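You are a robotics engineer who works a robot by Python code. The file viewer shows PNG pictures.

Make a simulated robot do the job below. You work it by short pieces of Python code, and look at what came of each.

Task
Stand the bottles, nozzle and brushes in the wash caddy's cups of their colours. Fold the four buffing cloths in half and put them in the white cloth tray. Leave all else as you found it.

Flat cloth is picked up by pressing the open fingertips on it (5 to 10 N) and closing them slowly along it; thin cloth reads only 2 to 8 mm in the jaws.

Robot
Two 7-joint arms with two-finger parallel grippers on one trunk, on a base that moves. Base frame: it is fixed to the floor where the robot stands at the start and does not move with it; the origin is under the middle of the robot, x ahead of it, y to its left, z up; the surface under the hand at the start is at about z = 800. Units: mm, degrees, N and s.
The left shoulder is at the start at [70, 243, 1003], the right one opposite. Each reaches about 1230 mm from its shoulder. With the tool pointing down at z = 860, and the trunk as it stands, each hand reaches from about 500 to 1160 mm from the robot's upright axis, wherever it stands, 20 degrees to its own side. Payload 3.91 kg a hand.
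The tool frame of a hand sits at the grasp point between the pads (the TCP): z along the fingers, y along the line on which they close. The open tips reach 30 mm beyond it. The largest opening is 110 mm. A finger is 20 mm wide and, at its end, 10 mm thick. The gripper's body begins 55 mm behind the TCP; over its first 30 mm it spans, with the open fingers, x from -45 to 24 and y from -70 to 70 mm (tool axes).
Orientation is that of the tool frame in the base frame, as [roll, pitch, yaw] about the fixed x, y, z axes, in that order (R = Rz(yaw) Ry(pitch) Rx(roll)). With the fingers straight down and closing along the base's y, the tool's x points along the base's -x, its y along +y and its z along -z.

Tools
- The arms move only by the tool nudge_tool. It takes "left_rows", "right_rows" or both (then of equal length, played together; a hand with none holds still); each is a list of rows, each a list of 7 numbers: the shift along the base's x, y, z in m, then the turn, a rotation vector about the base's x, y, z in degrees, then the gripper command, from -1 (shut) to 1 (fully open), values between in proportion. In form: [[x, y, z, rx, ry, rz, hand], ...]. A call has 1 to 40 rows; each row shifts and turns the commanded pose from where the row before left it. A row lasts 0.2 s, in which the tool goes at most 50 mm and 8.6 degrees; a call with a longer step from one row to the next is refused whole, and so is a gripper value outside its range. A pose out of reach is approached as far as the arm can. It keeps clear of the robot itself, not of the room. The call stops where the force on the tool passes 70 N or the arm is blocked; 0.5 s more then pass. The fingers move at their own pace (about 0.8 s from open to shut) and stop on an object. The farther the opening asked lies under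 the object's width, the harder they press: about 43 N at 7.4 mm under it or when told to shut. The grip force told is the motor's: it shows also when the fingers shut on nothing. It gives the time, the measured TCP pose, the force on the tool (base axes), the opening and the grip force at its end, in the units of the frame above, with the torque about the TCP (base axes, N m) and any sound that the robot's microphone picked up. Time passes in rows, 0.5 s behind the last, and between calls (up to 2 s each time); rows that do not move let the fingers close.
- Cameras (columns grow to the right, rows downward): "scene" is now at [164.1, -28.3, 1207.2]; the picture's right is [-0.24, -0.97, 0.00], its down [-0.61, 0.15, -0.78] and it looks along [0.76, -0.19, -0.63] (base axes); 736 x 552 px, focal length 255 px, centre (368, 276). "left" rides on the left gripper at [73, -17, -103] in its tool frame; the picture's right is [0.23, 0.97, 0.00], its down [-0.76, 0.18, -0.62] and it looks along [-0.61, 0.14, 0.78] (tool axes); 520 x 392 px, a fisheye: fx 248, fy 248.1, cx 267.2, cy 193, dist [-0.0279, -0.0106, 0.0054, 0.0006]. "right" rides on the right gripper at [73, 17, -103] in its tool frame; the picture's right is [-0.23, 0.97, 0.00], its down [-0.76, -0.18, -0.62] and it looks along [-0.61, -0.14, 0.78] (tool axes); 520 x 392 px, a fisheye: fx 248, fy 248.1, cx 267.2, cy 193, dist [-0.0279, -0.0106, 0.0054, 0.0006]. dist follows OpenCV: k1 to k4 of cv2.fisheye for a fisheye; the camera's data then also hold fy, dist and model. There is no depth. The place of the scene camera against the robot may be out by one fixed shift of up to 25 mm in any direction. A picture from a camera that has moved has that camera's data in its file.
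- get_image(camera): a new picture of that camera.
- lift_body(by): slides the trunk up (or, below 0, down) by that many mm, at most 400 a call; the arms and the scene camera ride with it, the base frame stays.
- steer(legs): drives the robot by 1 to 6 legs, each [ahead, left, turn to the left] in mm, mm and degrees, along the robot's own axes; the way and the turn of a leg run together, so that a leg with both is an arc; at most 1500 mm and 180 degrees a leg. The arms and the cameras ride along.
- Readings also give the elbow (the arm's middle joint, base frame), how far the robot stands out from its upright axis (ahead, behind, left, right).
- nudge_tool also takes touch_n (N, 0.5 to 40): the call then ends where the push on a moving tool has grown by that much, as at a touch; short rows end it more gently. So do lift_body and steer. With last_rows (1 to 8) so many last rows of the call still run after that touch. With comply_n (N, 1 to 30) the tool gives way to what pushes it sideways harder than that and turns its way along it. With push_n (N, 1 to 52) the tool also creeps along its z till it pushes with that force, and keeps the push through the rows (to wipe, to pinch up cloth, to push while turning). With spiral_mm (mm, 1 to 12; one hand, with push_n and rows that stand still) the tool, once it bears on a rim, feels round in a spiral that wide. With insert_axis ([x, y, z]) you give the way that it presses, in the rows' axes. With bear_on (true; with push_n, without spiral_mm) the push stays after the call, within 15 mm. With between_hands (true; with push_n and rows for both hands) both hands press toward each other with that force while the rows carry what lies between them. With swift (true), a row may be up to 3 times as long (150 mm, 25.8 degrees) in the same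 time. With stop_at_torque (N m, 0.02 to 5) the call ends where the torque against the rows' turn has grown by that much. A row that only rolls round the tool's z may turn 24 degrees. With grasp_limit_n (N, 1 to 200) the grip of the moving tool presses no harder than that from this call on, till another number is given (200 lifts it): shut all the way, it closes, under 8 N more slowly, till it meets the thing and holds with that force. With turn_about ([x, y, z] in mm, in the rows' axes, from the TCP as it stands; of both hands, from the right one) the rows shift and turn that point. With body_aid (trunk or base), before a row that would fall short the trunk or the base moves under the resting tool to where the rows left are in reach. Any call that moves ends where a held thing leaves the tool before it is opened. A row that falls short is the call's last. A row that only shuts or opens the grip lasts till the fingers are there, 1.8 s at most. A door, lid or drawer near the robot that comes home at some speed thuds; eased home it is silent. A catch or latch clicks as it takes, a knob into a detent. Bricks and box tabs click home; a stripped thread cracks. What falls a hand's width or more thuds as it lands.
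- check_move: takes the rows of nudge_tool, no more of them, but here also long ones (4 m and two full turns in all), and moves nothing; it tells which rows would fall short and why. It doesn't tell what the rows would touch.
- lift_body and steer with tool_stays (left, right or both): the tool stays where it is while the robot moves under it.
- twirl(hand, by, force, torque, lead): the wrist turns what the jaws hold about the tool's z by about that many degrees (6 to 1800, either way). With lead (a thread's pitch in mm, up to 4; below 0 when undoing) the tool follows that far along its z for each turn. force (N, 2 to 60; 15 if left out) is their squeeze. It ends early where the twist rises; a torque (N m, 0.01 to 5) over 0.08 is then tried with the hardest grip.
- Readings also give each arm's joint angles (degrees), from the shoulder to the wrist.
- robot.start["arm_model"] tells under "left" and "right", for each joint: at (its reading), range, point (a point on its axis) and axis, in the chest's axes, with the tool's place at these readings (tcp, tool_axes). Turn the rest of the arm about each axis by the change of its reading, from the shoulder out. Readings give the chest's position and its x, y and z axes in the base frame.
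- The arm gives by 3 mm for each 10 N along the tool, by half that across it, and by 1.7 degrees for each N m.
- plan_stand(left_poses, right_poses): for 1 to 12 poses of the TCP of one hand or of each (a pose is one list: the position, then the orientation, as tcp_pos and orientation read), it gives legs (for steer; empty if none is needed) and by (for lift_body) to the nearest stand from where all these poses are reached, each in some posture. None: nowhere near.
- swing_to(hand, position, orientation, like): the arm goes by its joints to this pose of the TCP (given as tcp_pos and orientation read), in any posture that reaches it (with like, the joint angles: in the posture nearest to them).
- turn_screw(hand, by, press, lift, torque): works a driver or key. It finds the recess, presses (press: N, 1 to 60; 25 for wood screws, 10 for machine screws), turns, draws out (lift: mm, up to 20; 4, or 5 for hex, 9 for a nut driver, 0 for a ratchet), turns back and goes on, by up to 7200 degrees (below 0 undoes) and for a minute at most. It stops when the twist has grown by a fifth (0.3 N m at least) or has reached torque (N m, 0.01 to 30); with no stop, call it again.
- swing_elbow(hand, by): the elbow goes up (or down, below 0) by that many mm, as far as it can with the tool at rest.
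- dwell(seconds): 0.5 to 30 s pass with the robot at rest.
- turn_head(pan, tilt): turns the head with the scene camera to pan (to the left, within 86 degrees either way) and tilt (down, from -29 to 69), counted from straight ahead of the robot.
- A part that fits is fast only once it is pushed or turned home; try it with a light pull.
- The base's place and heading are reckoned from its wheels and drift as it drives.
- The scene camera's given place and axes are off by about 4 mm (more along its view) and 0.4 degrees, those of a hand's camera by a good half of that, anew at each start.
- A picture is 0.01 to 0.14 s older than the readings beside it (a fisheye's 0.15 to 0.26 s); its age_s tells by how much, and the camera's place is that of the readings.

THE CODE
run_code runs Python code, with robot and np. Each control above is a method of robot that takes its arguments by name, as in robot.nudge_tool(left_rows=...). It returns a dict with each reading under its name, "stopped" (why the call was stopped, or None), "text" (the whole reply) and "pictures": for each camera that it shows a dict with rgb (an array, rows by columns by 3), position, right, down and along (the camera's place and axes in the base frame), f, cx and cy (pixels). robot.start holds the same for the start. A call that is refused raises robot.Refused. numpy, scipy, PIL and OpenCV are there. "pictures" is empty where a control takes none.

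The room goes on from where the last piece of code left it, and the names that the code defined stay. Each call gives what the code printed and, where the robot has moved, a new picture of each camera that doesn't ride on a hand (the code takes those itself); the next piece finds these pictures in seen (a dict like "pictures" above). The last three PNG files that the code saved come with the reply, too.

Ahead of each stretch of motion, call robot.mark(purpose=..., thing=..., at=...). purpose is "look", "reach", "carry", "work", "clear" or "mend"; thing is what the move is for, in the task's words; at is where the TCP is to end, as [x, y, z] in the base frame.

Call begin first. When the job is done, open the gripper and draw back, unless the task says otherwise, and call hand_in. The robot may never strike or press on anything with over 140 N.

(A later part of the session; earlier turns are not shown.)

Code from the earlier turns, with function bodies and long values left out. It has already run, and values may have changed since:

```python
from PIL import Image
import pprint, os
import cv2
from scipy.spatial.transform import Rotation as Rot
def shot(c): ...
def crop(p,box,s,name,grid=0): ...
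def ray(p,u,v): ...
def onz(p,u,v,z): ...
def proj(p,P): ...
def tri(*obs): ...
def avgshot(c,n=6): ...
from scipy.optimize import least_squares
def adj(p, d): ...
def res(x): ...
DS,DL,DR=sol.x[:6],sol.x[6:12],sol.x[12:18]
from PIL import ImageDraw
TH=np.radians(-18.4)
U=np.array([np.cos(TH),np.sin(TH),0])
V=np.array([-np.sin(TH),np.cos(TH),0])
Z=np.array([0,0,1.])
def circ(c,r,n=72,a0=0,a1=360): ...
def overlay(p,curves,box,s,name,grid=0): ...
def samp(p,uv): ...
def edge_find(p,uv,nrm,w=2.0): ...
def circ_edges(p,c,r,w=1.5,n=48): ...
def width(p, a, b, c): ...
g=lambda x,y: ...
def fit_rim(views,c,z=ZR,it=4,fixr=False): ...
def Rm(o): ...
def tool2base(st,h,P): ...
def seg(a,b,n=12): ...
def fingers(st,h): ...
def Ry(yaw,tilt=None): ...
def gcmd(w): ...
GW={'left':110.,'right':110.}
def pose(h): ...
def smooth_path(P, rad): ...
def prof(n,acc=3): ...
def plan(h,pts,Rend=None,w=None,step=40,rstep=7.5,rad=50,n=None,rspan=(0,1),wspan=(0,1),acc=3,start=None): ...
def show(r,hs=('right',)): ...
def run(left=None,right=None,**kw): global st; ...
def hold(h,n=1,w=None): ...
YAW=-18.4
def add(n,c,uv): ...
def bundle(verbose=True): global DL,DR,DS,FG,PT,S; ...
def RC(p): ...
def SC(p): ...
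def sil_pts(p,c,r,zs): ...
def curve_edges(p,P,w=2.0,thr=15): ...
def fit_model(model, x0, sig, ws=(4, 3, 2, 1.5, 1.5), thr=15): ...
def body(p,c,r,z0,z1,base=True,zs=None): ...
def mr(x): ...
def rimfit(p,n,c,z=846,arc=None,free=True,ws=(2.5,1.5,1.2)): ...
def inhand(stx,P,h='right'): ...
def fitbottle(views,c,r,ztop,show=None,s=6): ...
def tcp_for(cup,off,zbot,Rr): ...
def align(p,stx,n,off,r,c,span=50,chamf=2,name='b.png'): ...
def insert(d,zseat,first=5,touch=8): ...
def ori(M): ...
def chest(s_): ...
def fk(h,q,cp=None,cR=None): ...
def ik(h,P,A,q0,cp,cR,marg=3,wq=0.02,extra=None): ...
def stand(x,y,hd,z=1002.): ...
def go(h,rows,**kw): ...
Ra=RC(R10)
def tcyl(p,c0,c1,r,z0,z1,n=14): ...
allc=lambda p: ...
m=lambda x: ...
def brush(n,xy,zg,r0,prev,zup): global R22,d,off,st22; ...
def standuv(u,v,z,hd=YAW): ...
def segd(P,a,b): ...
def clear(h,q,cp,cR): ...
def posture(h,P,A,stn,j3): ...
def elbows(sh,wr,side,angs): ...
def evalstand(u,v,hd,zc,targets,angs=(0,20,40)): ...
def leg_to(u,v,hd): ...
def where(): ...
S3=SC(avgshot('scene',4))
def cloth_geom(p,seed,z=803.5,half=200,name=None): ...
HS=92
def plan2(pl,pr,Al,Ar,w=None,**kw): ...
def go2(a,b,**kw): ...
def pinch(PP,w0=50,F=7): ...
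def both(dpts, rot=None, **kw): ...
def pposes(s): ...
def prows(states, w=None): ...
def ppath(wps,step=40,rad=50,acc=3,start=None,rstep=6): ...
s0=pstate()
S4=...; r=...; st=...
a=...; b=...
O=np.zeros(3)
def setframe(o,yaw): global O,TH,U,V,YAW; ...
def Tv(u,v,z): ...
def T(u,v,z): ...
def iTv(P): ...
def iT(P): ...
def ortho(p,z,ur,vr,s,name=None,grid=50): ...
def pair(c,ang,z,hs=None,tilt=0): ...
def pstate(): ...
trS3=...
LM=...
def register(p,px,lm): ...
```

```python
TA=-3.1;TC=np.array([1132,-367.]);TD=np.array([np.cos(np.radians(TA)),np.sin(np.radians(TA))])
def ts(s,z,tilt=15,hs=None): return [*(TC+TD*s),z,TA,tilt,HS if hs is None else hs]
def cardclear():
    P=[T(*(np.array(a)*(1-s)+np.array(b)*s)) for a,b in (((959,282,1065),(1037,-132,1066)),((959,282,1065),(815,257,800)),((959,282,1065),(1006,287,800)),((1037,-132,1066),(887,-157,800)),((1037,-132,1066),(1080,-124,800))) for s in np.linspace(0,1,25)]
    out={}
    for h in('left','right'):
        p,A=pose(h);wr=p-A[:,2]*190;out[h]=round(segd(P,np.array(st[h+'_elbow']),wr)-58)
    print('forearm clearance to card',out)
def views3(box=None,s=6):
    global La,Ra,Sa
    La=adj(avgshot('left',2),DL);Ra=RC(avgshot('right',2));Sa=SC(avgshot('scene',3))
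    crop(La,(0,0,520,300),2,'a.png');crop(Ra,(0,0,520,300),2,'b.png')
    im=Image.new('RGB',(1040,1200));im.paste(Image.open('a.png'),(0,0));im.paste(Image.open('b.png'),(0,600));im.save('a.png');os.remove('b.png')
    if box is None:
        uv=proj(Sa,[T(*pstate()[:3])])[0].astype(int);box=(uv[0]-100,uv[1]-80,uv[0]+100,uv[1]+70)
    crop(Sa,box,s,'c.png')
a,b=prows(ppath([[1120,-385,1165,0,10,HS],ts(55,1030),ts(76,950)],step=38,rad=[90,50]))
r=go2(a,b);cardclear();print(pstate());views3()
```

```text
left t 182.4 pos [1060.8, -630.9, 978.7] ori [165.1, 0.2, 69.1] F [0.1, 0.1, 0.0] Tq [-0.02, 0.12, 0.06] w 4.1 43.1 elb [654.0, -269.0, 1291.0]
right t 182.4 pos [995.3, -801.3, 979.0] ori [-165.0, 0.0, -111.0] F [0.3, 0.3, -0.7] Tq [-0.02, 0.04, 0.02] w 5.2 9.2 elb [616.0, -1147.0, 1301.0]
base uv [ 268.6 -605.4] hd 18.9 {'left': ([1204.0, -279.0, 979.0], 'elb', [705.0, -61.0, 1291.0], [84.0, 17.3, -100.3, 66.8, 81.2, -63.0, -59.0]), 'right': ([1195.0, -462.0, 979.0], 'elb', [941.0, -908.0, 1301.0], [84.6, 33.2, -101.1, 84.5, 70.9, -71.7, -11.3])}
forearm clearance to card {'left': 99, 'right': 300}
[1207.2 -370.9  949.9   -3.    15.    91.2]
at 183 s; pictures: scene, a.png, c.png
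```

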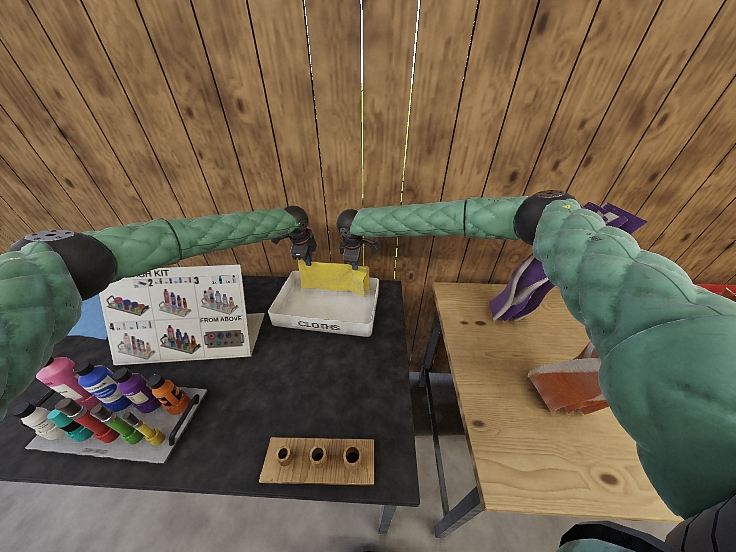

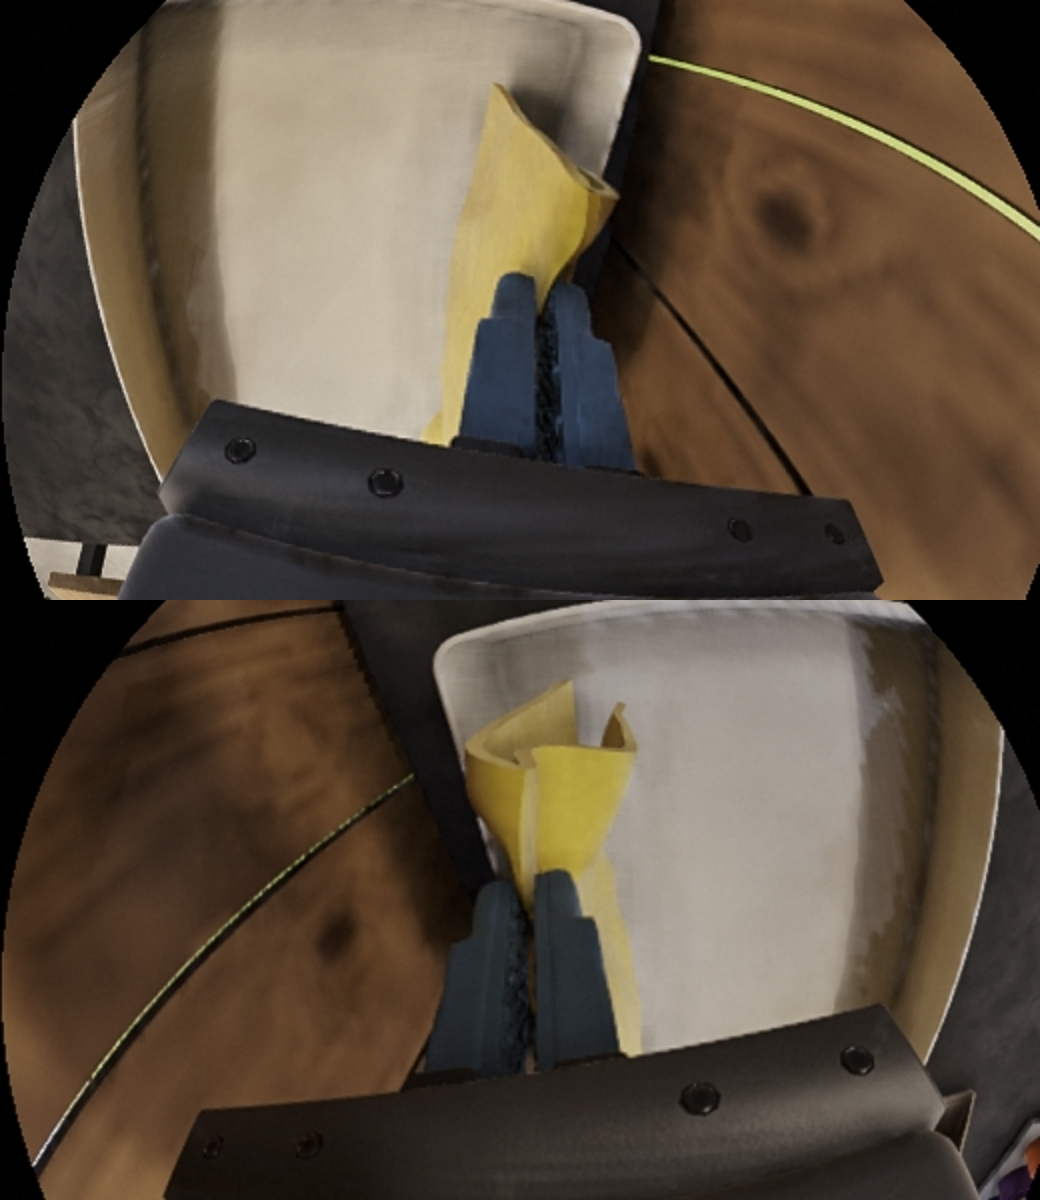

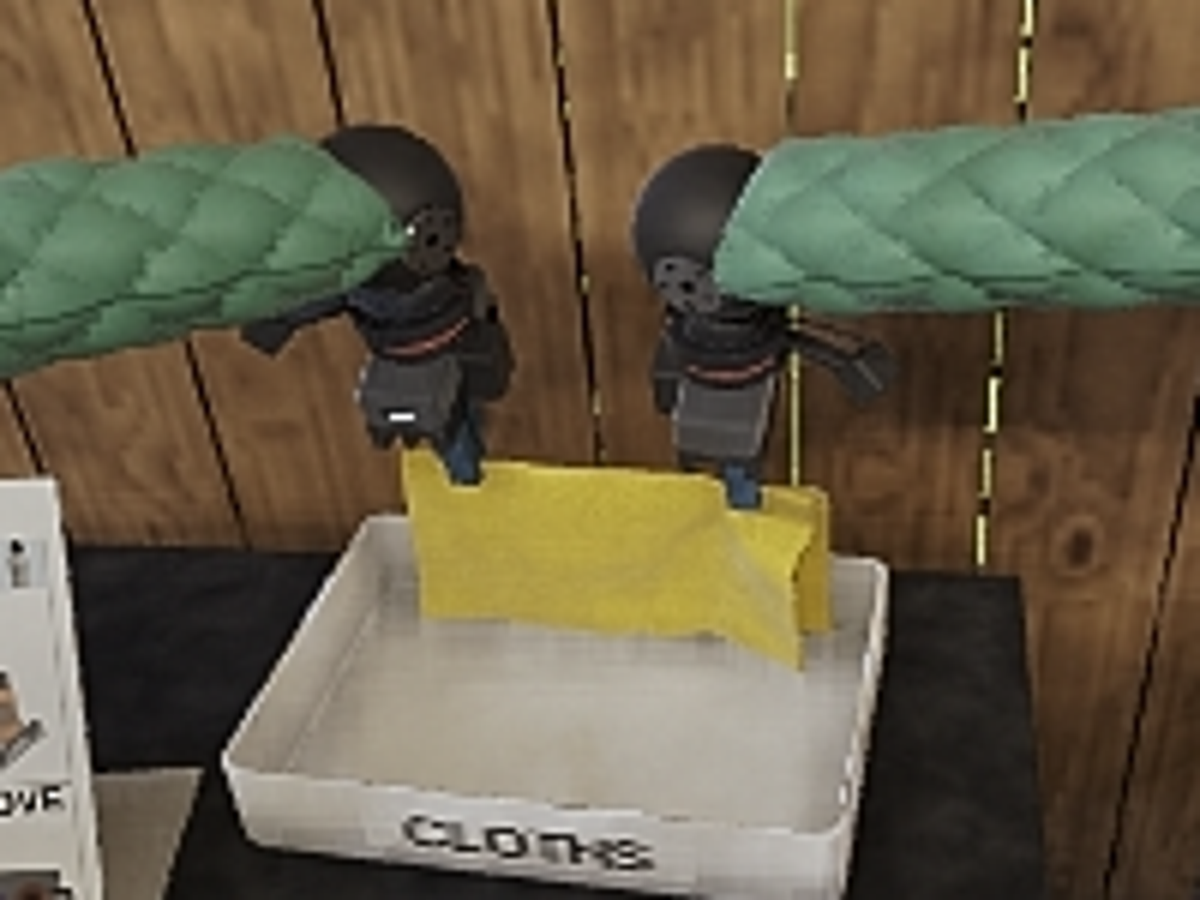

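```python
uv=proj(Sa,[T(*pstate()[:3])])[0].astype(int);bx=(uv[0]-100,uv[1]-80)
sc=lambda x,y:(bx[0]+x/6-.5,bx[1]+y/6-.5);hc=lambda x,y:(x/2-.5,y/2-.5)
for n,a,p,b in (('L',(423,618),La,(498,82)),('Rnear',(801,670),Ra,(622,102)),('Rfar',(832,632),Ra,(572,80)),('Rmid',(815,520),Ra,(636,147)),('Rtop',(828,490),Ra,(467,150)),('trayFL',(365,516),La,(640,28)),('trayFR',(886,561),Ra,(435,45))):
    x=tri((Sa,*sc(*a)),(p,*hc(*b)));print(n,iT(x[0]),x[1])
```

```text
L [1215.8 -225.7  814.6] [2.3, 2.3]
Rnear [1179.6 -498.8  824.2] [0.1, 0.1]
Rfar [1196.  -517.   845.4] [1.0, 1.0]
Rmid [1161.3 -507.3  967. ] [2.1, 2.1]
Rtop [1201.1 -512.7  960. ] [1.2, 1.2]
trayFL [1257.6 -182.8  871.1] [0.0, 0.0]
trayFR [1240.  -550.   873.3] [0.8, 0.8]
at 183 s; pictures: none, as the robot has not moved
```

```python
a,b=prows(ppath([ts(98,942),ts(96,929),ts(55,916),ts(-10,875),ts(-64,821)],step=14,rad=[10,8,30,40],acc=2))
print(len(a))
r=go2(a,b);cardclear();print(pstate());views3()
```

```text
18
left t 187.3 pos [930.8, -579.9, 850.6] ori [164.8, -0.2, 68.7] F [-0.2, -0.5, -0.1] Tq [-0.07, 0.07, 0.05] w 4.1 42.6 elb [614.0, -181.0, 1240.0]
right t 187.3 pos [864.5, -752.6, 849.6] ori [-165.0, 0.1, -111.4] F [0.8, 1.0, -0.3] Tq [0.0, 0.04, 0.03] w 5.2 8.9 elb [602.0, -1150.0, 1233.0]
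base uv [ 268.6 -605.4] hd 18.9 {'left': ([1065.0, -271.0, 851.0], 'elb', [640.0, 10.0, 1240.0], [78.2, 27.1, -106.5, 85.2, 68.3, -56.2, -45.0]), 'right': ([1055.0, -456.0, 850.0], 'elb', [929.0, -915.0, 1233.0], [76.7, 33.5, -105.8, 96.3, 58.7, -69.1, 5.7])}
forearm clearance to card {'left': 56, 'right': 259}
[1067.9 -363.8  821.1   -3.    15.1   92.5]
at 187 s; pictures: scene, a.png, c.png
```

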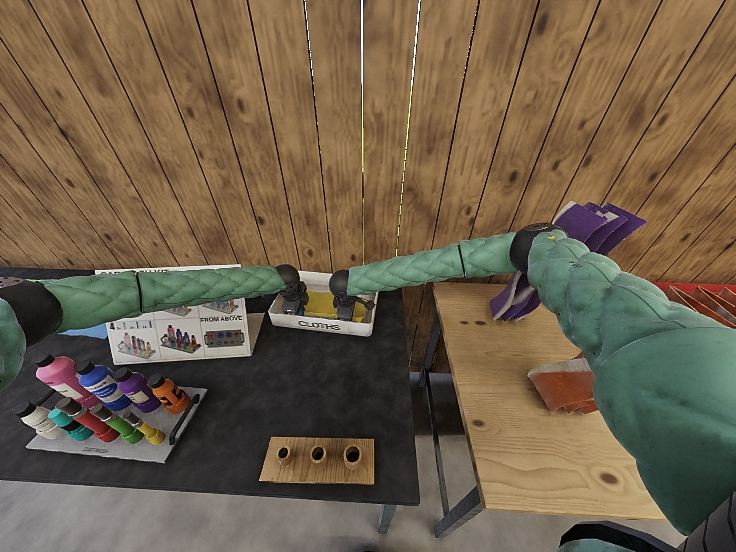

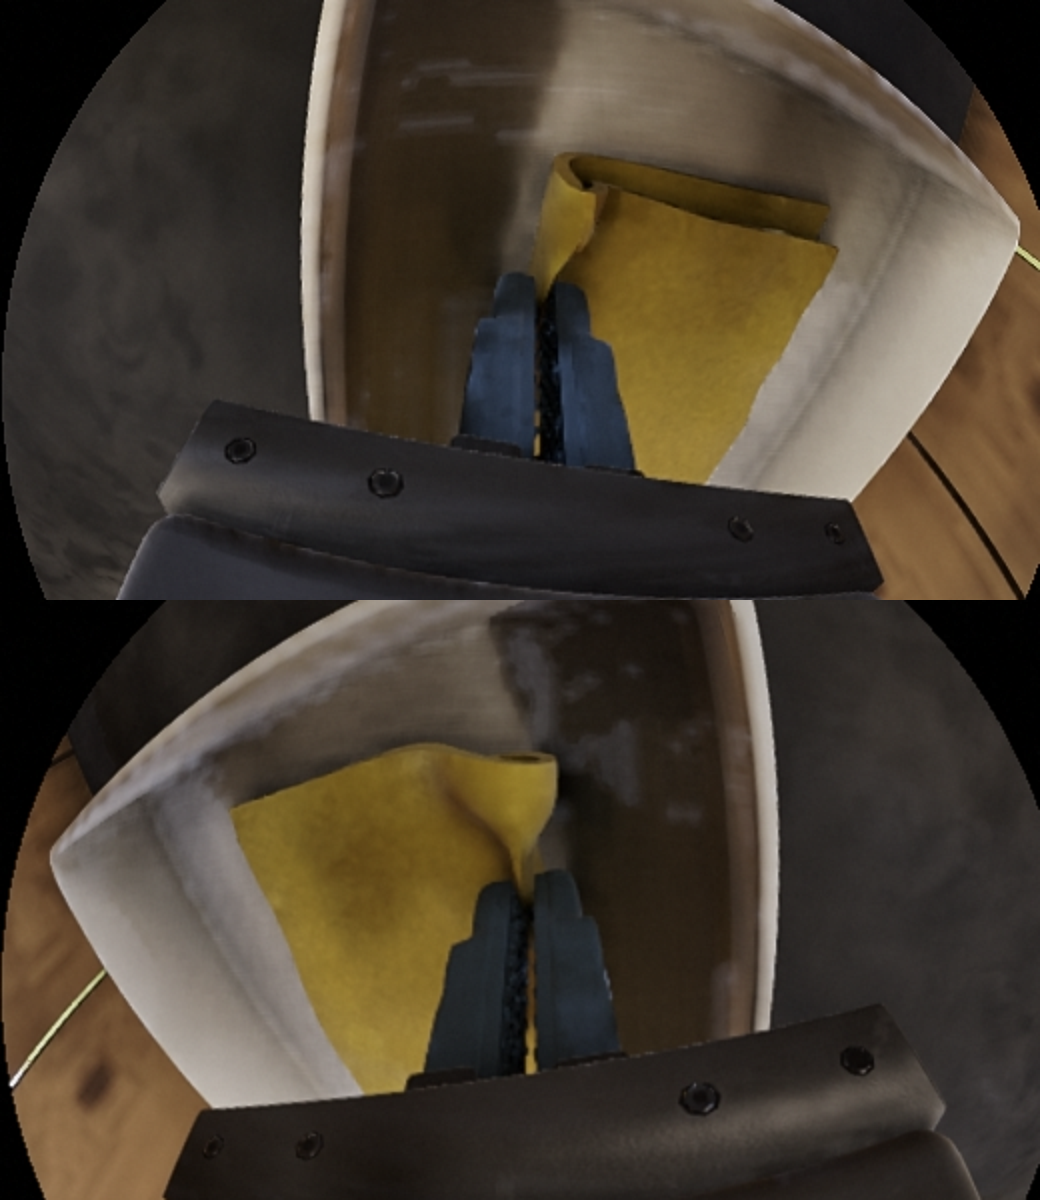

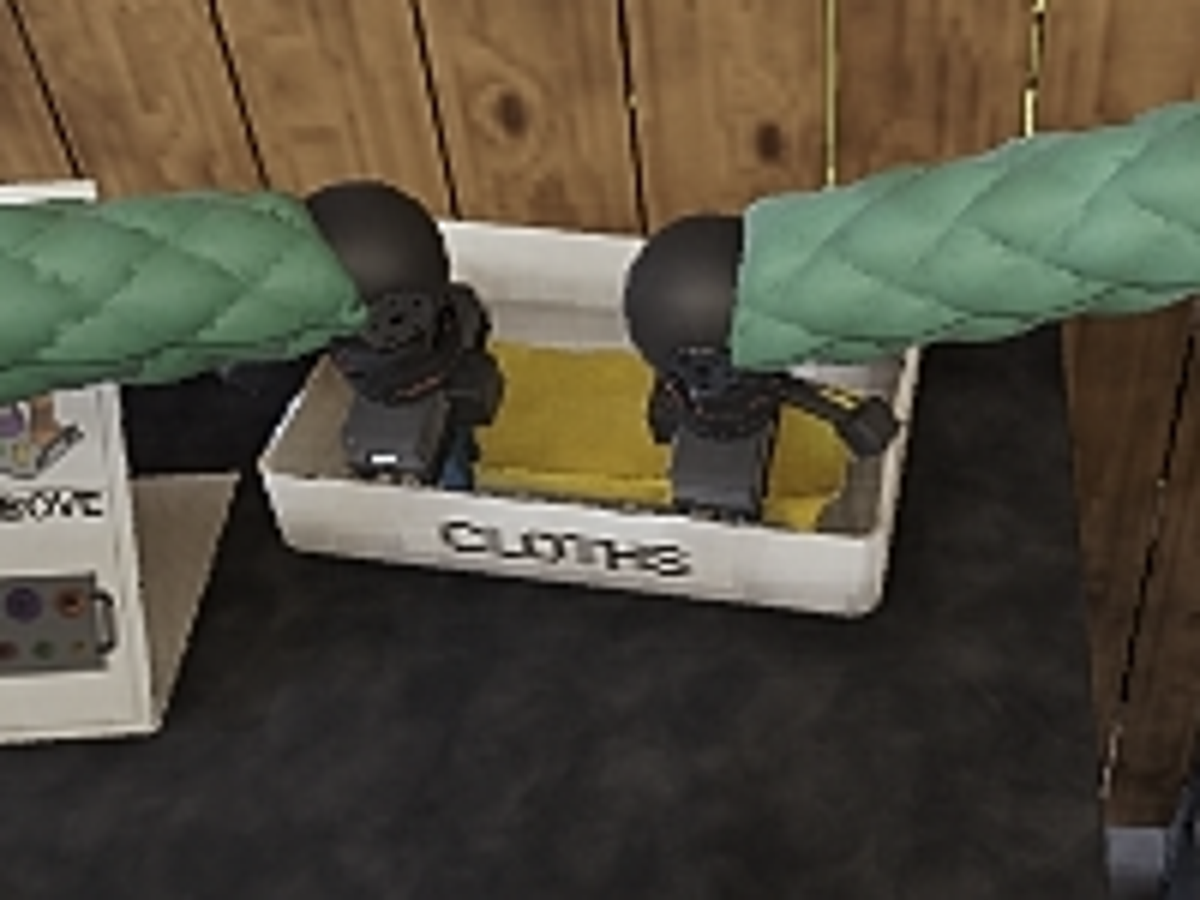

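```python
def release(sf,zf,name):
    robot.mark(purpose='clear',thing=name,at=T(1050,-365,1180).tolist())
    st_=[np.array(ts(sf,zf))]*2+ppath([ts(sf-20,zf+30),ts(sf-22,zf+75,12)],step=16,rad=15,acc=2,start=ts(sf,zf))
    a,b=prows(st_,w=16);return go2(a,b)
r=release(-64,821,'yellow buffing cloth');cardclear();views3()
```

```text
left t 189.7 pos [912.7, -572.5, 925.6] ori [167.8, 0.3, 68.7] F [0.2, 0.7, -0.2] Tq [-0.07, 0.01, -0.03] w 15.9 0.1 elb [610.0, -157.0, 1282.0]
right t 189.7 pos [845.7, -744.2, 925.4] ori [-167.7, -0.1, -110.8] F [-0.2, -0.1, -0.8] Tq [-0.01, -0.03, 0.01] w 15.9 0.0 elb [601.0, -1166.0, 1270.0]
base uv [ 268.6 -605.4] hd 18.9 {'left': ([1045.0, -270.0, 926.0], 'elb', [629.0, 32.0, 1282.0], [82.8, 30.0, -104.9, 91.2, 73.6, -62.3, -45.4]), 'right': ([1035.0, -454.0, 925.0], 'elb', [933.0, -930.0, 1270.0], [80.7, 35.5, -103.4, 102.1, 64.8, -74.0, 4.9])}
forearm clearance to card {'left': 82, 'right': 267}
at 190 s; pictures: scene, a.png, c.png
```

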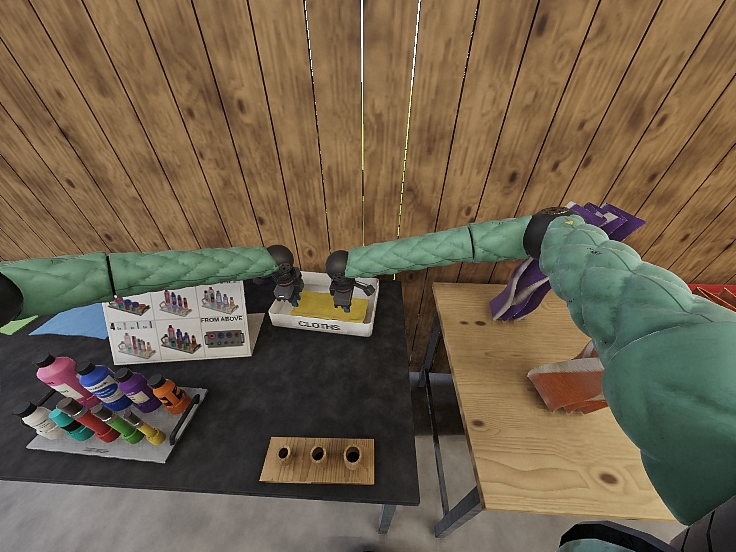

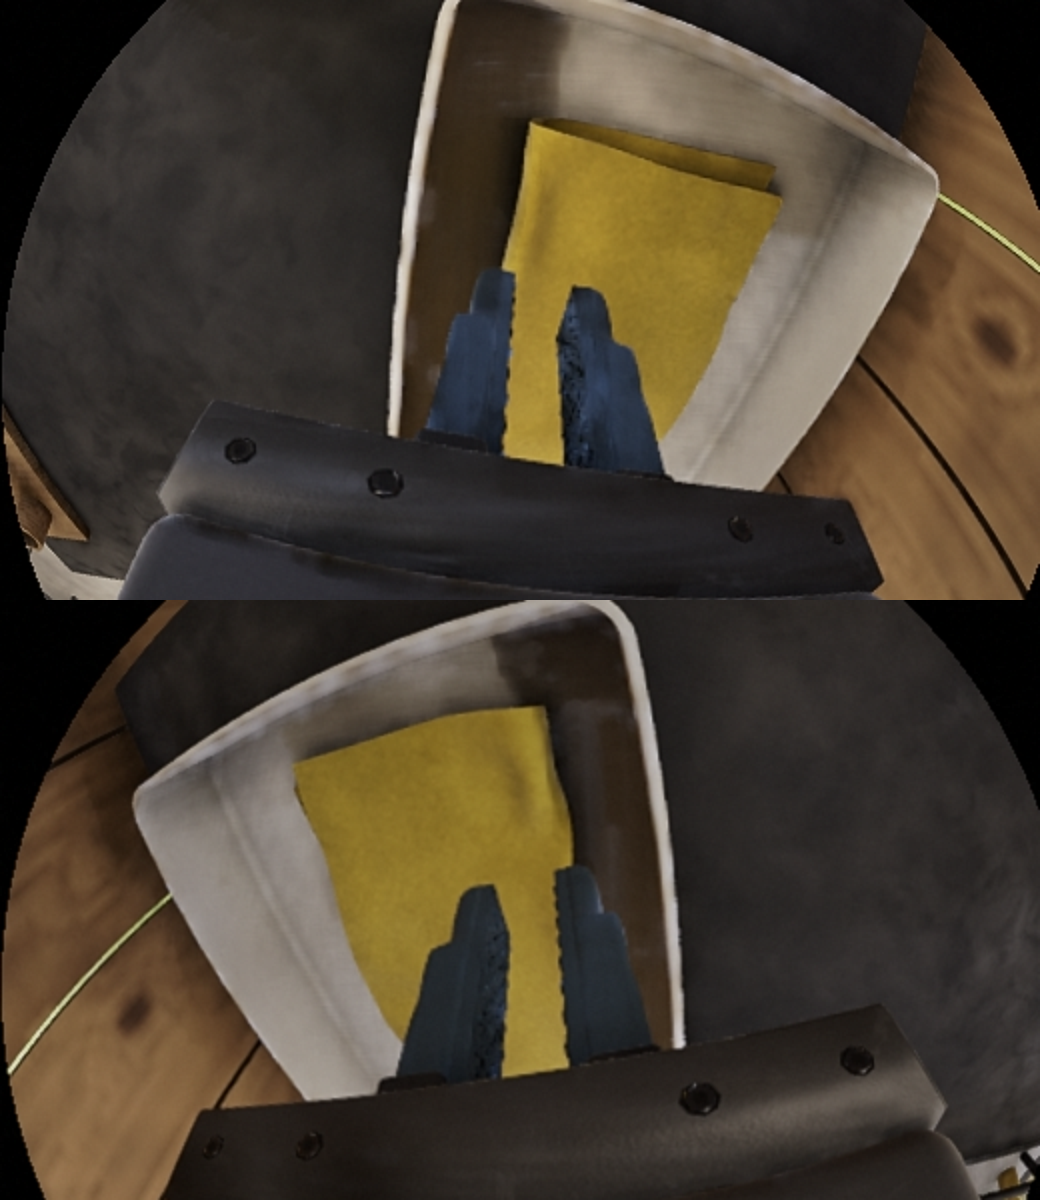

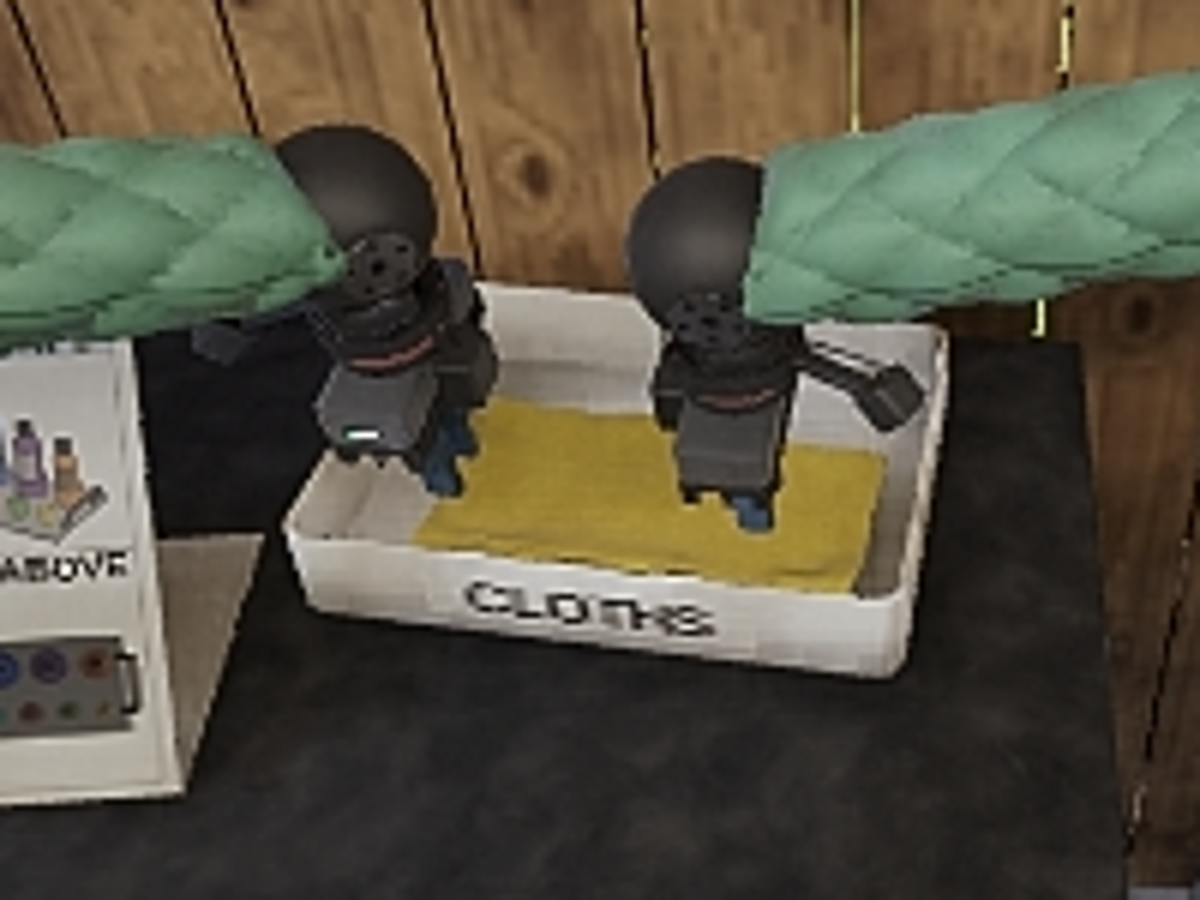

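```python
def trayview(name='b.png',z=809):
    ims=[ortho(p,z,(1000,1270),vr,3,name,50) is None or Image.open(name).copy() for p,vr in ((La,(-370,-170)),(Ra,(-570,-370)))]
    im=Image.new('RGB',(1200,810));im.paste(ims[0],(0,0));im.paste(ims[1],(600,0));im.save(name)
trayview()
for n,p,xy,z in (('L fold',La,(530,121),812),('L bottom',La,(775,165),806),('L top',La,(782,197),810),('R fold',Ra,(545,106),812),('R top',Ra,(294,163),810)): print(n,iT(onz(p,*hc(*xy),z)))
```

```text
L fold [1056.6 -225.6  812. ]
L bottom [1193.2 -220.2  806. ]
L top [1202.4 -236.3  810. ]
R fold [1040.8 -500.5  812. ]
R top [1174.8 -516.1  810. ]
at 190 s; pictures: b.png
```

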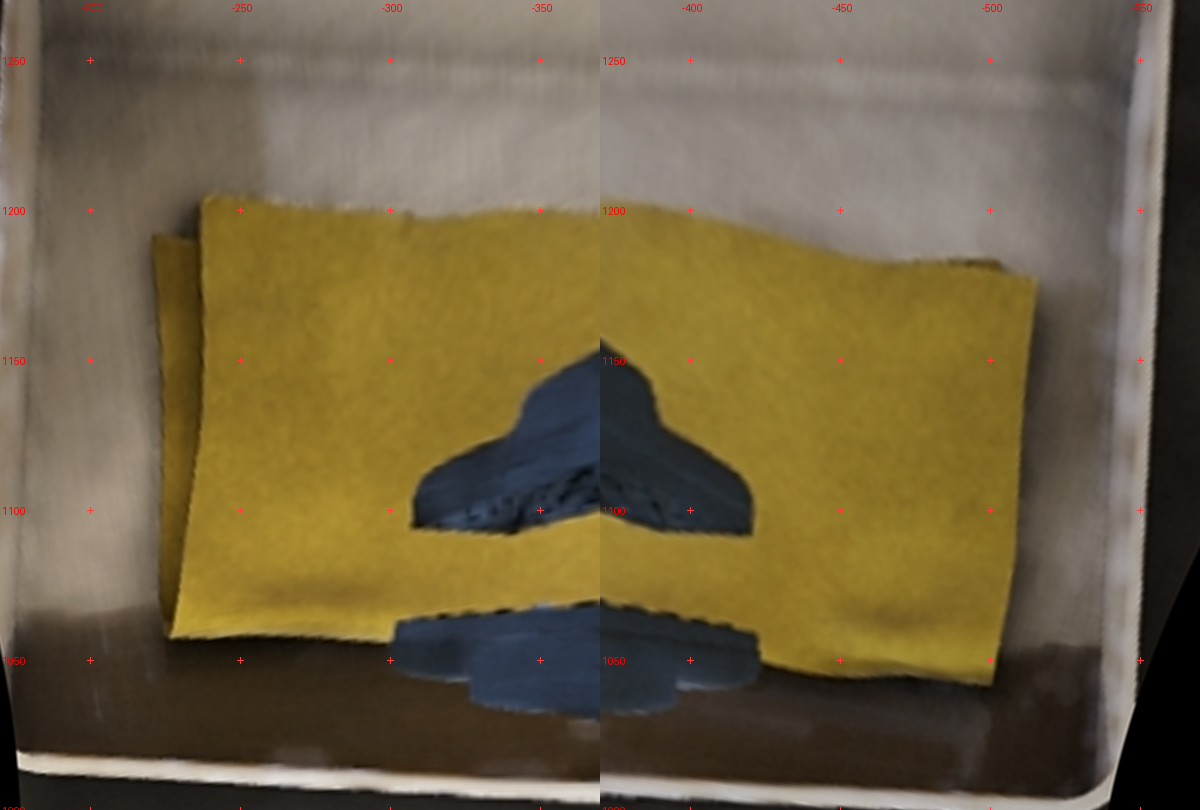

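```python
LM.update(trayNL=(1019,-174,871),trayNR=(998,-544,871))
HS=100
def to_cloth(name,stn,cu):
    robot.mark(purpose='clear',thing='white cloth tray',at=T(1040,-365,1165).tolist())
    a,b=prows(ppath([[1040,-362,1135,0,0,HS]],step=42),w=46)
    r=go2(a,b)
    if not r or r['stopped']: return
    robot.mark(purpose='reach',thing=name+' buffing cloth',at=T(*cu,834).tolist())
    global st,Sa
    lg=leg_to(*stn);print(lg)
    r=robot.steer(legs=[lg]);st=r;show(r,('left','right'));where()
    Sa=SC(avgshot('scene',4));crop(Sa,(0,0,736,552),2,'a.png',20);ortho(Sa,803.5,(480,1320),(150,1150),1.2,'b.png',50)
# right hand: lift its grip limit on this move too
to_cloth('pink',(110,640,18),(695,838))
```

```text
left t 192.7 pos [909.4, -563.7, 1163.5] ori [-179.7, -0.5, 72.0] F [0.1, 0.6, 0.0] Tq [-0.08, 0.01, 0.01] w 45.9 0.1 elb [611.0, -155.0, 1404.0]
right t 192.7 pos [847.7, -754.1, 1165.4] ori [179.8, -0.1, -108.2] F [0.2, 0.0, -0.3] Tq [-0.01, 0.03, 0.01] w 45.9 0.1 elb [591.0, -1191.0, 1379.0]
base uv [ 268.6 -605.4] hd 18.9 {'left': ([1040.0, -262.0, 1164.0], 'elb', [629.0, 34.0, 1404.0], [97.2, 30.3, -98.6, 91.7, 95.3, -85.1, -48.3]), 'right': ([1040.0, -462.0, 1165.0], 'elb', [931.0, -957.0, 1379.0], [94.2, 38.8, -93.8, 103.2, 92.6, -88.0, -6.5])}
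[244.0729503753823, 1231.4706882662708, -0.9324636103869018]
left t 200.1 pos [1129.3, 641.9, 1163.5] ori [-179.7, -0.4, 71.6] F [0.1, 0.6, 0.0] Tq [-0.07, 0.02, 0.0] w 45.9 0.1 elb [834.0, 1053.0, 1404.0]
right t 200.1 pos [1066.4, 452.2, 1165.1] ori [179.8, -0.1, -108.6] F [0.2, 0.0, -0.6] Tq [-0.02, 0.02, 0.0] w 45.9 0.1 elb [806.0, 16.1, 1379.0]
base uv [ 96.1 615.7] hd 18.6 {'left': ([875.0, 952.0, 1164.0], 'elb', [467.0, 1252.0, 1404.0], [97.1, 30.3, -98.5, 91.7, 95.4, -85.1, -48.3]), 'right': ([874.0, 752.0, 1165.0], 'elb', [762.0, 257.0, 1379.0], [94.2, 38.8, -93.8, 103.2, 92.5, -88.0, -6.5])}
at 200 s; pictures: scene, a.png, b.png
```

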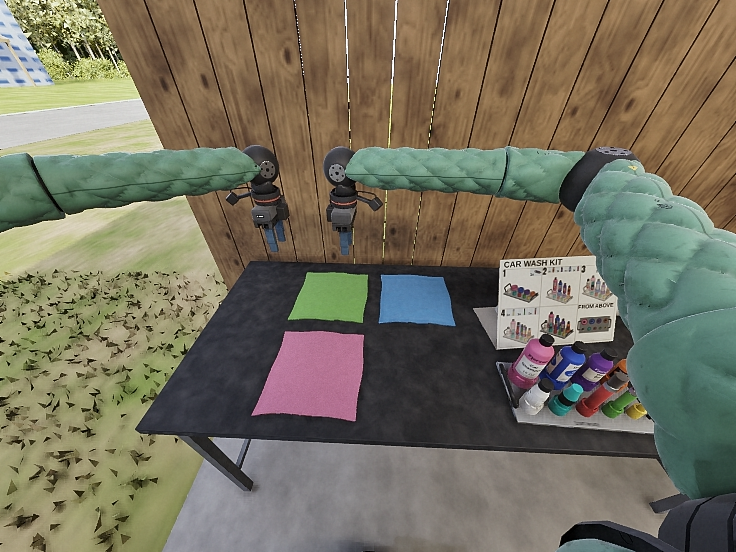

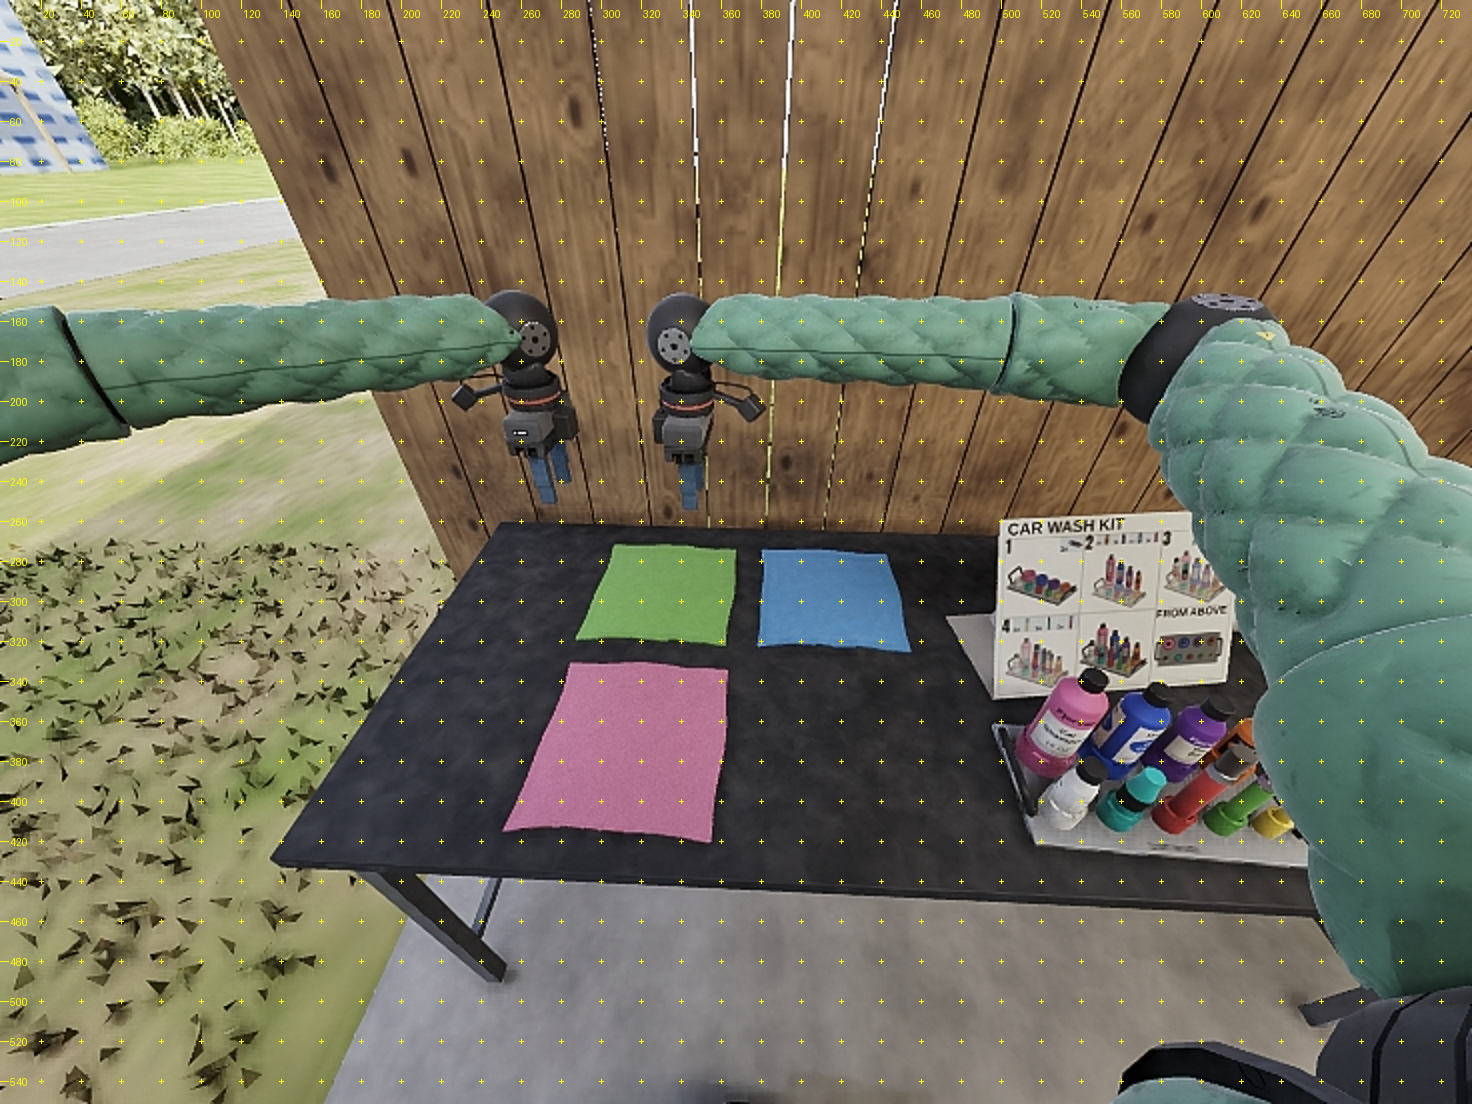

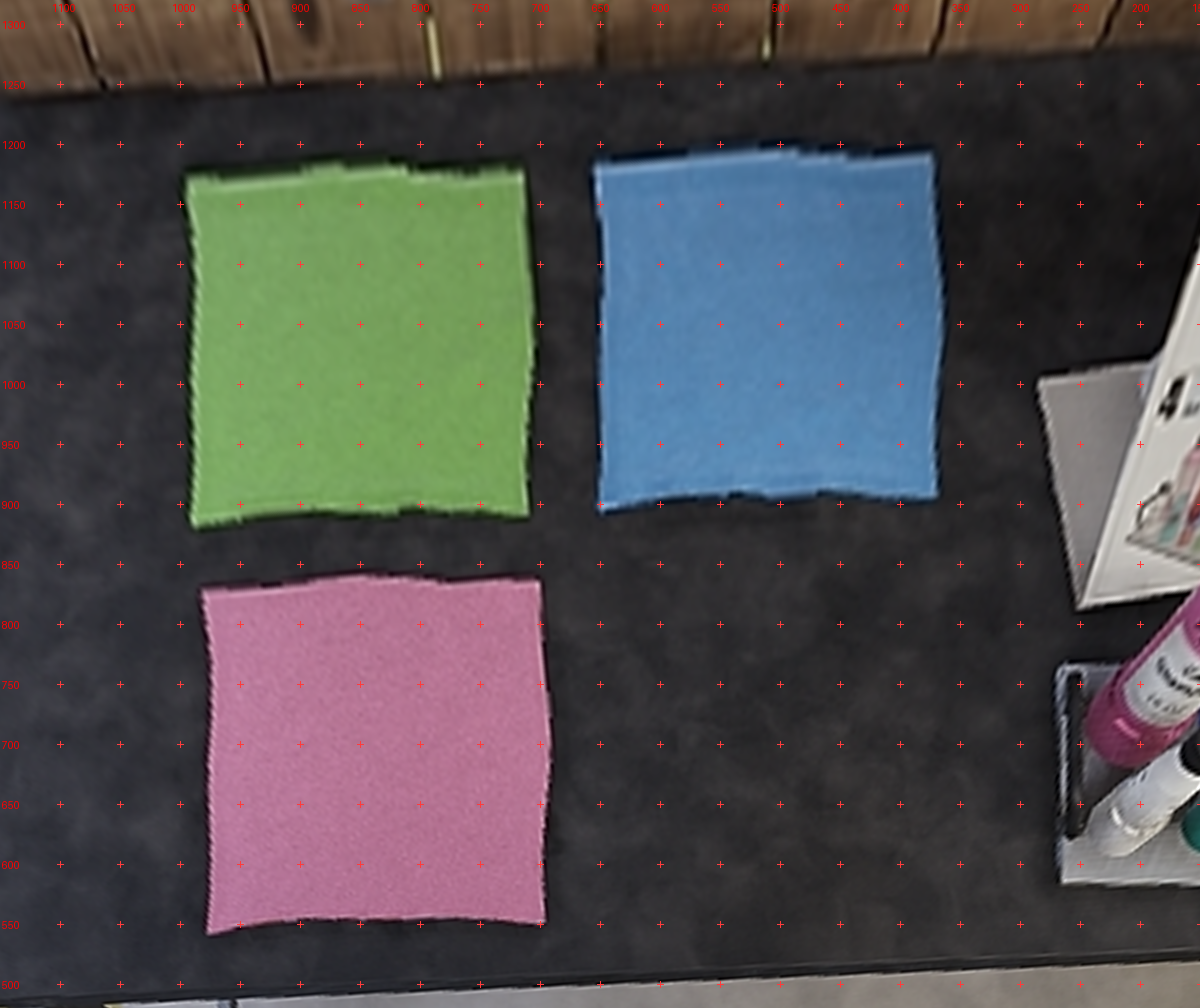

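```python
def pick(name,seed,w0=46,da=-0.5):
    global st
    c,ang=cloth_geom(Sa,seed);ang+=da
    robot.mark(purpose='reach',thing=name+' buffing cloth',at=T(*c,834).tolist())
    a,b=prows(ppath([[c[0],c[1],900,ang,0,HS],[c[0],c[1],807,ang,0,HS]],step=40,rad=60),w=w0)
    r=go2(a,b);cardclear();print(pstate())
    if not r or r['stopped']: return
    robot.mark(purpose='work',thing=name+' buffing cloth',at=T(*c,834).tolist())
    rr=hold('left',4,w0)+[[0,0,0,0,0,0,gcmd(w)] for w in np.arange(w0-8,12,-8.)]+hold('left',2,0)
    r=run(left=rr,right=rr,push_n=7,grasp_limit_n=200);views3();return r
r=run(right=hold('right',1),grasp_limit_n=200)
r=pick('pink',(695,837))
```

```text
right t 200.4 pos [1066.1, 451.6, 1165.4] ori [179.8, -0.1, -108.6] F [0.3, -0.3, -0.7] Tq [0.02, 0.04, -0.01] w 45.9 0.1 elb [806.0, 16.1, 1379.0]
centre [694.3 836. ] midline u 694.9 angle 1.1 depth 282 area/depth 281
left t 203.9 pos [951.8, 682.9, 837.0] ori [-179.8, 0.1, 72.6] F [0.5, 0.7, 0.0] Tq [-0.09, 0.06, 0.0] w 45.9 0.0 elb [790.0, 1111.0, 1244.0]
right t 203.9 pos [891.7, 491.8, 836.4] ori [179.8, -0.1, -107.7] F [0.4, 0.1, 0.0] Tq [-0.03, 0.06, 0.01] w 45.9 0.1 elb [795.0, 31.0, 1209.0]
base uv [ 96.  615.6] hd 18.6 {'left': ([694.0, 936.0, 837.0], 'elb', [408.0, 1293.0, 1244.0], [78.2, 37.3, -111.1, 107.1, 71.0, -66.3, -32.5]), 'right': ([696.0, 736.0, 836.0], 'elb', [747.0, 268.0, 1209.0], [73.4, 36.7, -107.5, 113.3, 65.3, -71.1, 11.2])}
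forearm clearance to card {'left': 641, 'right': 195}
[694.8 836.  806.7   0.6  -0.2 100.2]
left t 207.5 pos [951.2, 682.5, 833.7] ori [179.9, 0.0, 72.5] F [-1.7, 0.6, 6.7] Tq [-0.11, 0.07, 0.01] w 4.1 42.9 elb [790.0, 1110.0, 1241.0]
right t 207.5 pos [891.4, 491.7, 833.4] ori [179.9, 0.0, -107.2] F [-2.4, 1.2, 9.1] Tq [0.0, 0.08, 0.05] w 4.1 43.1 elb [794.0, 31.0, 1206.0]
at 208 s; pictures: scene, a.png, c.png
```

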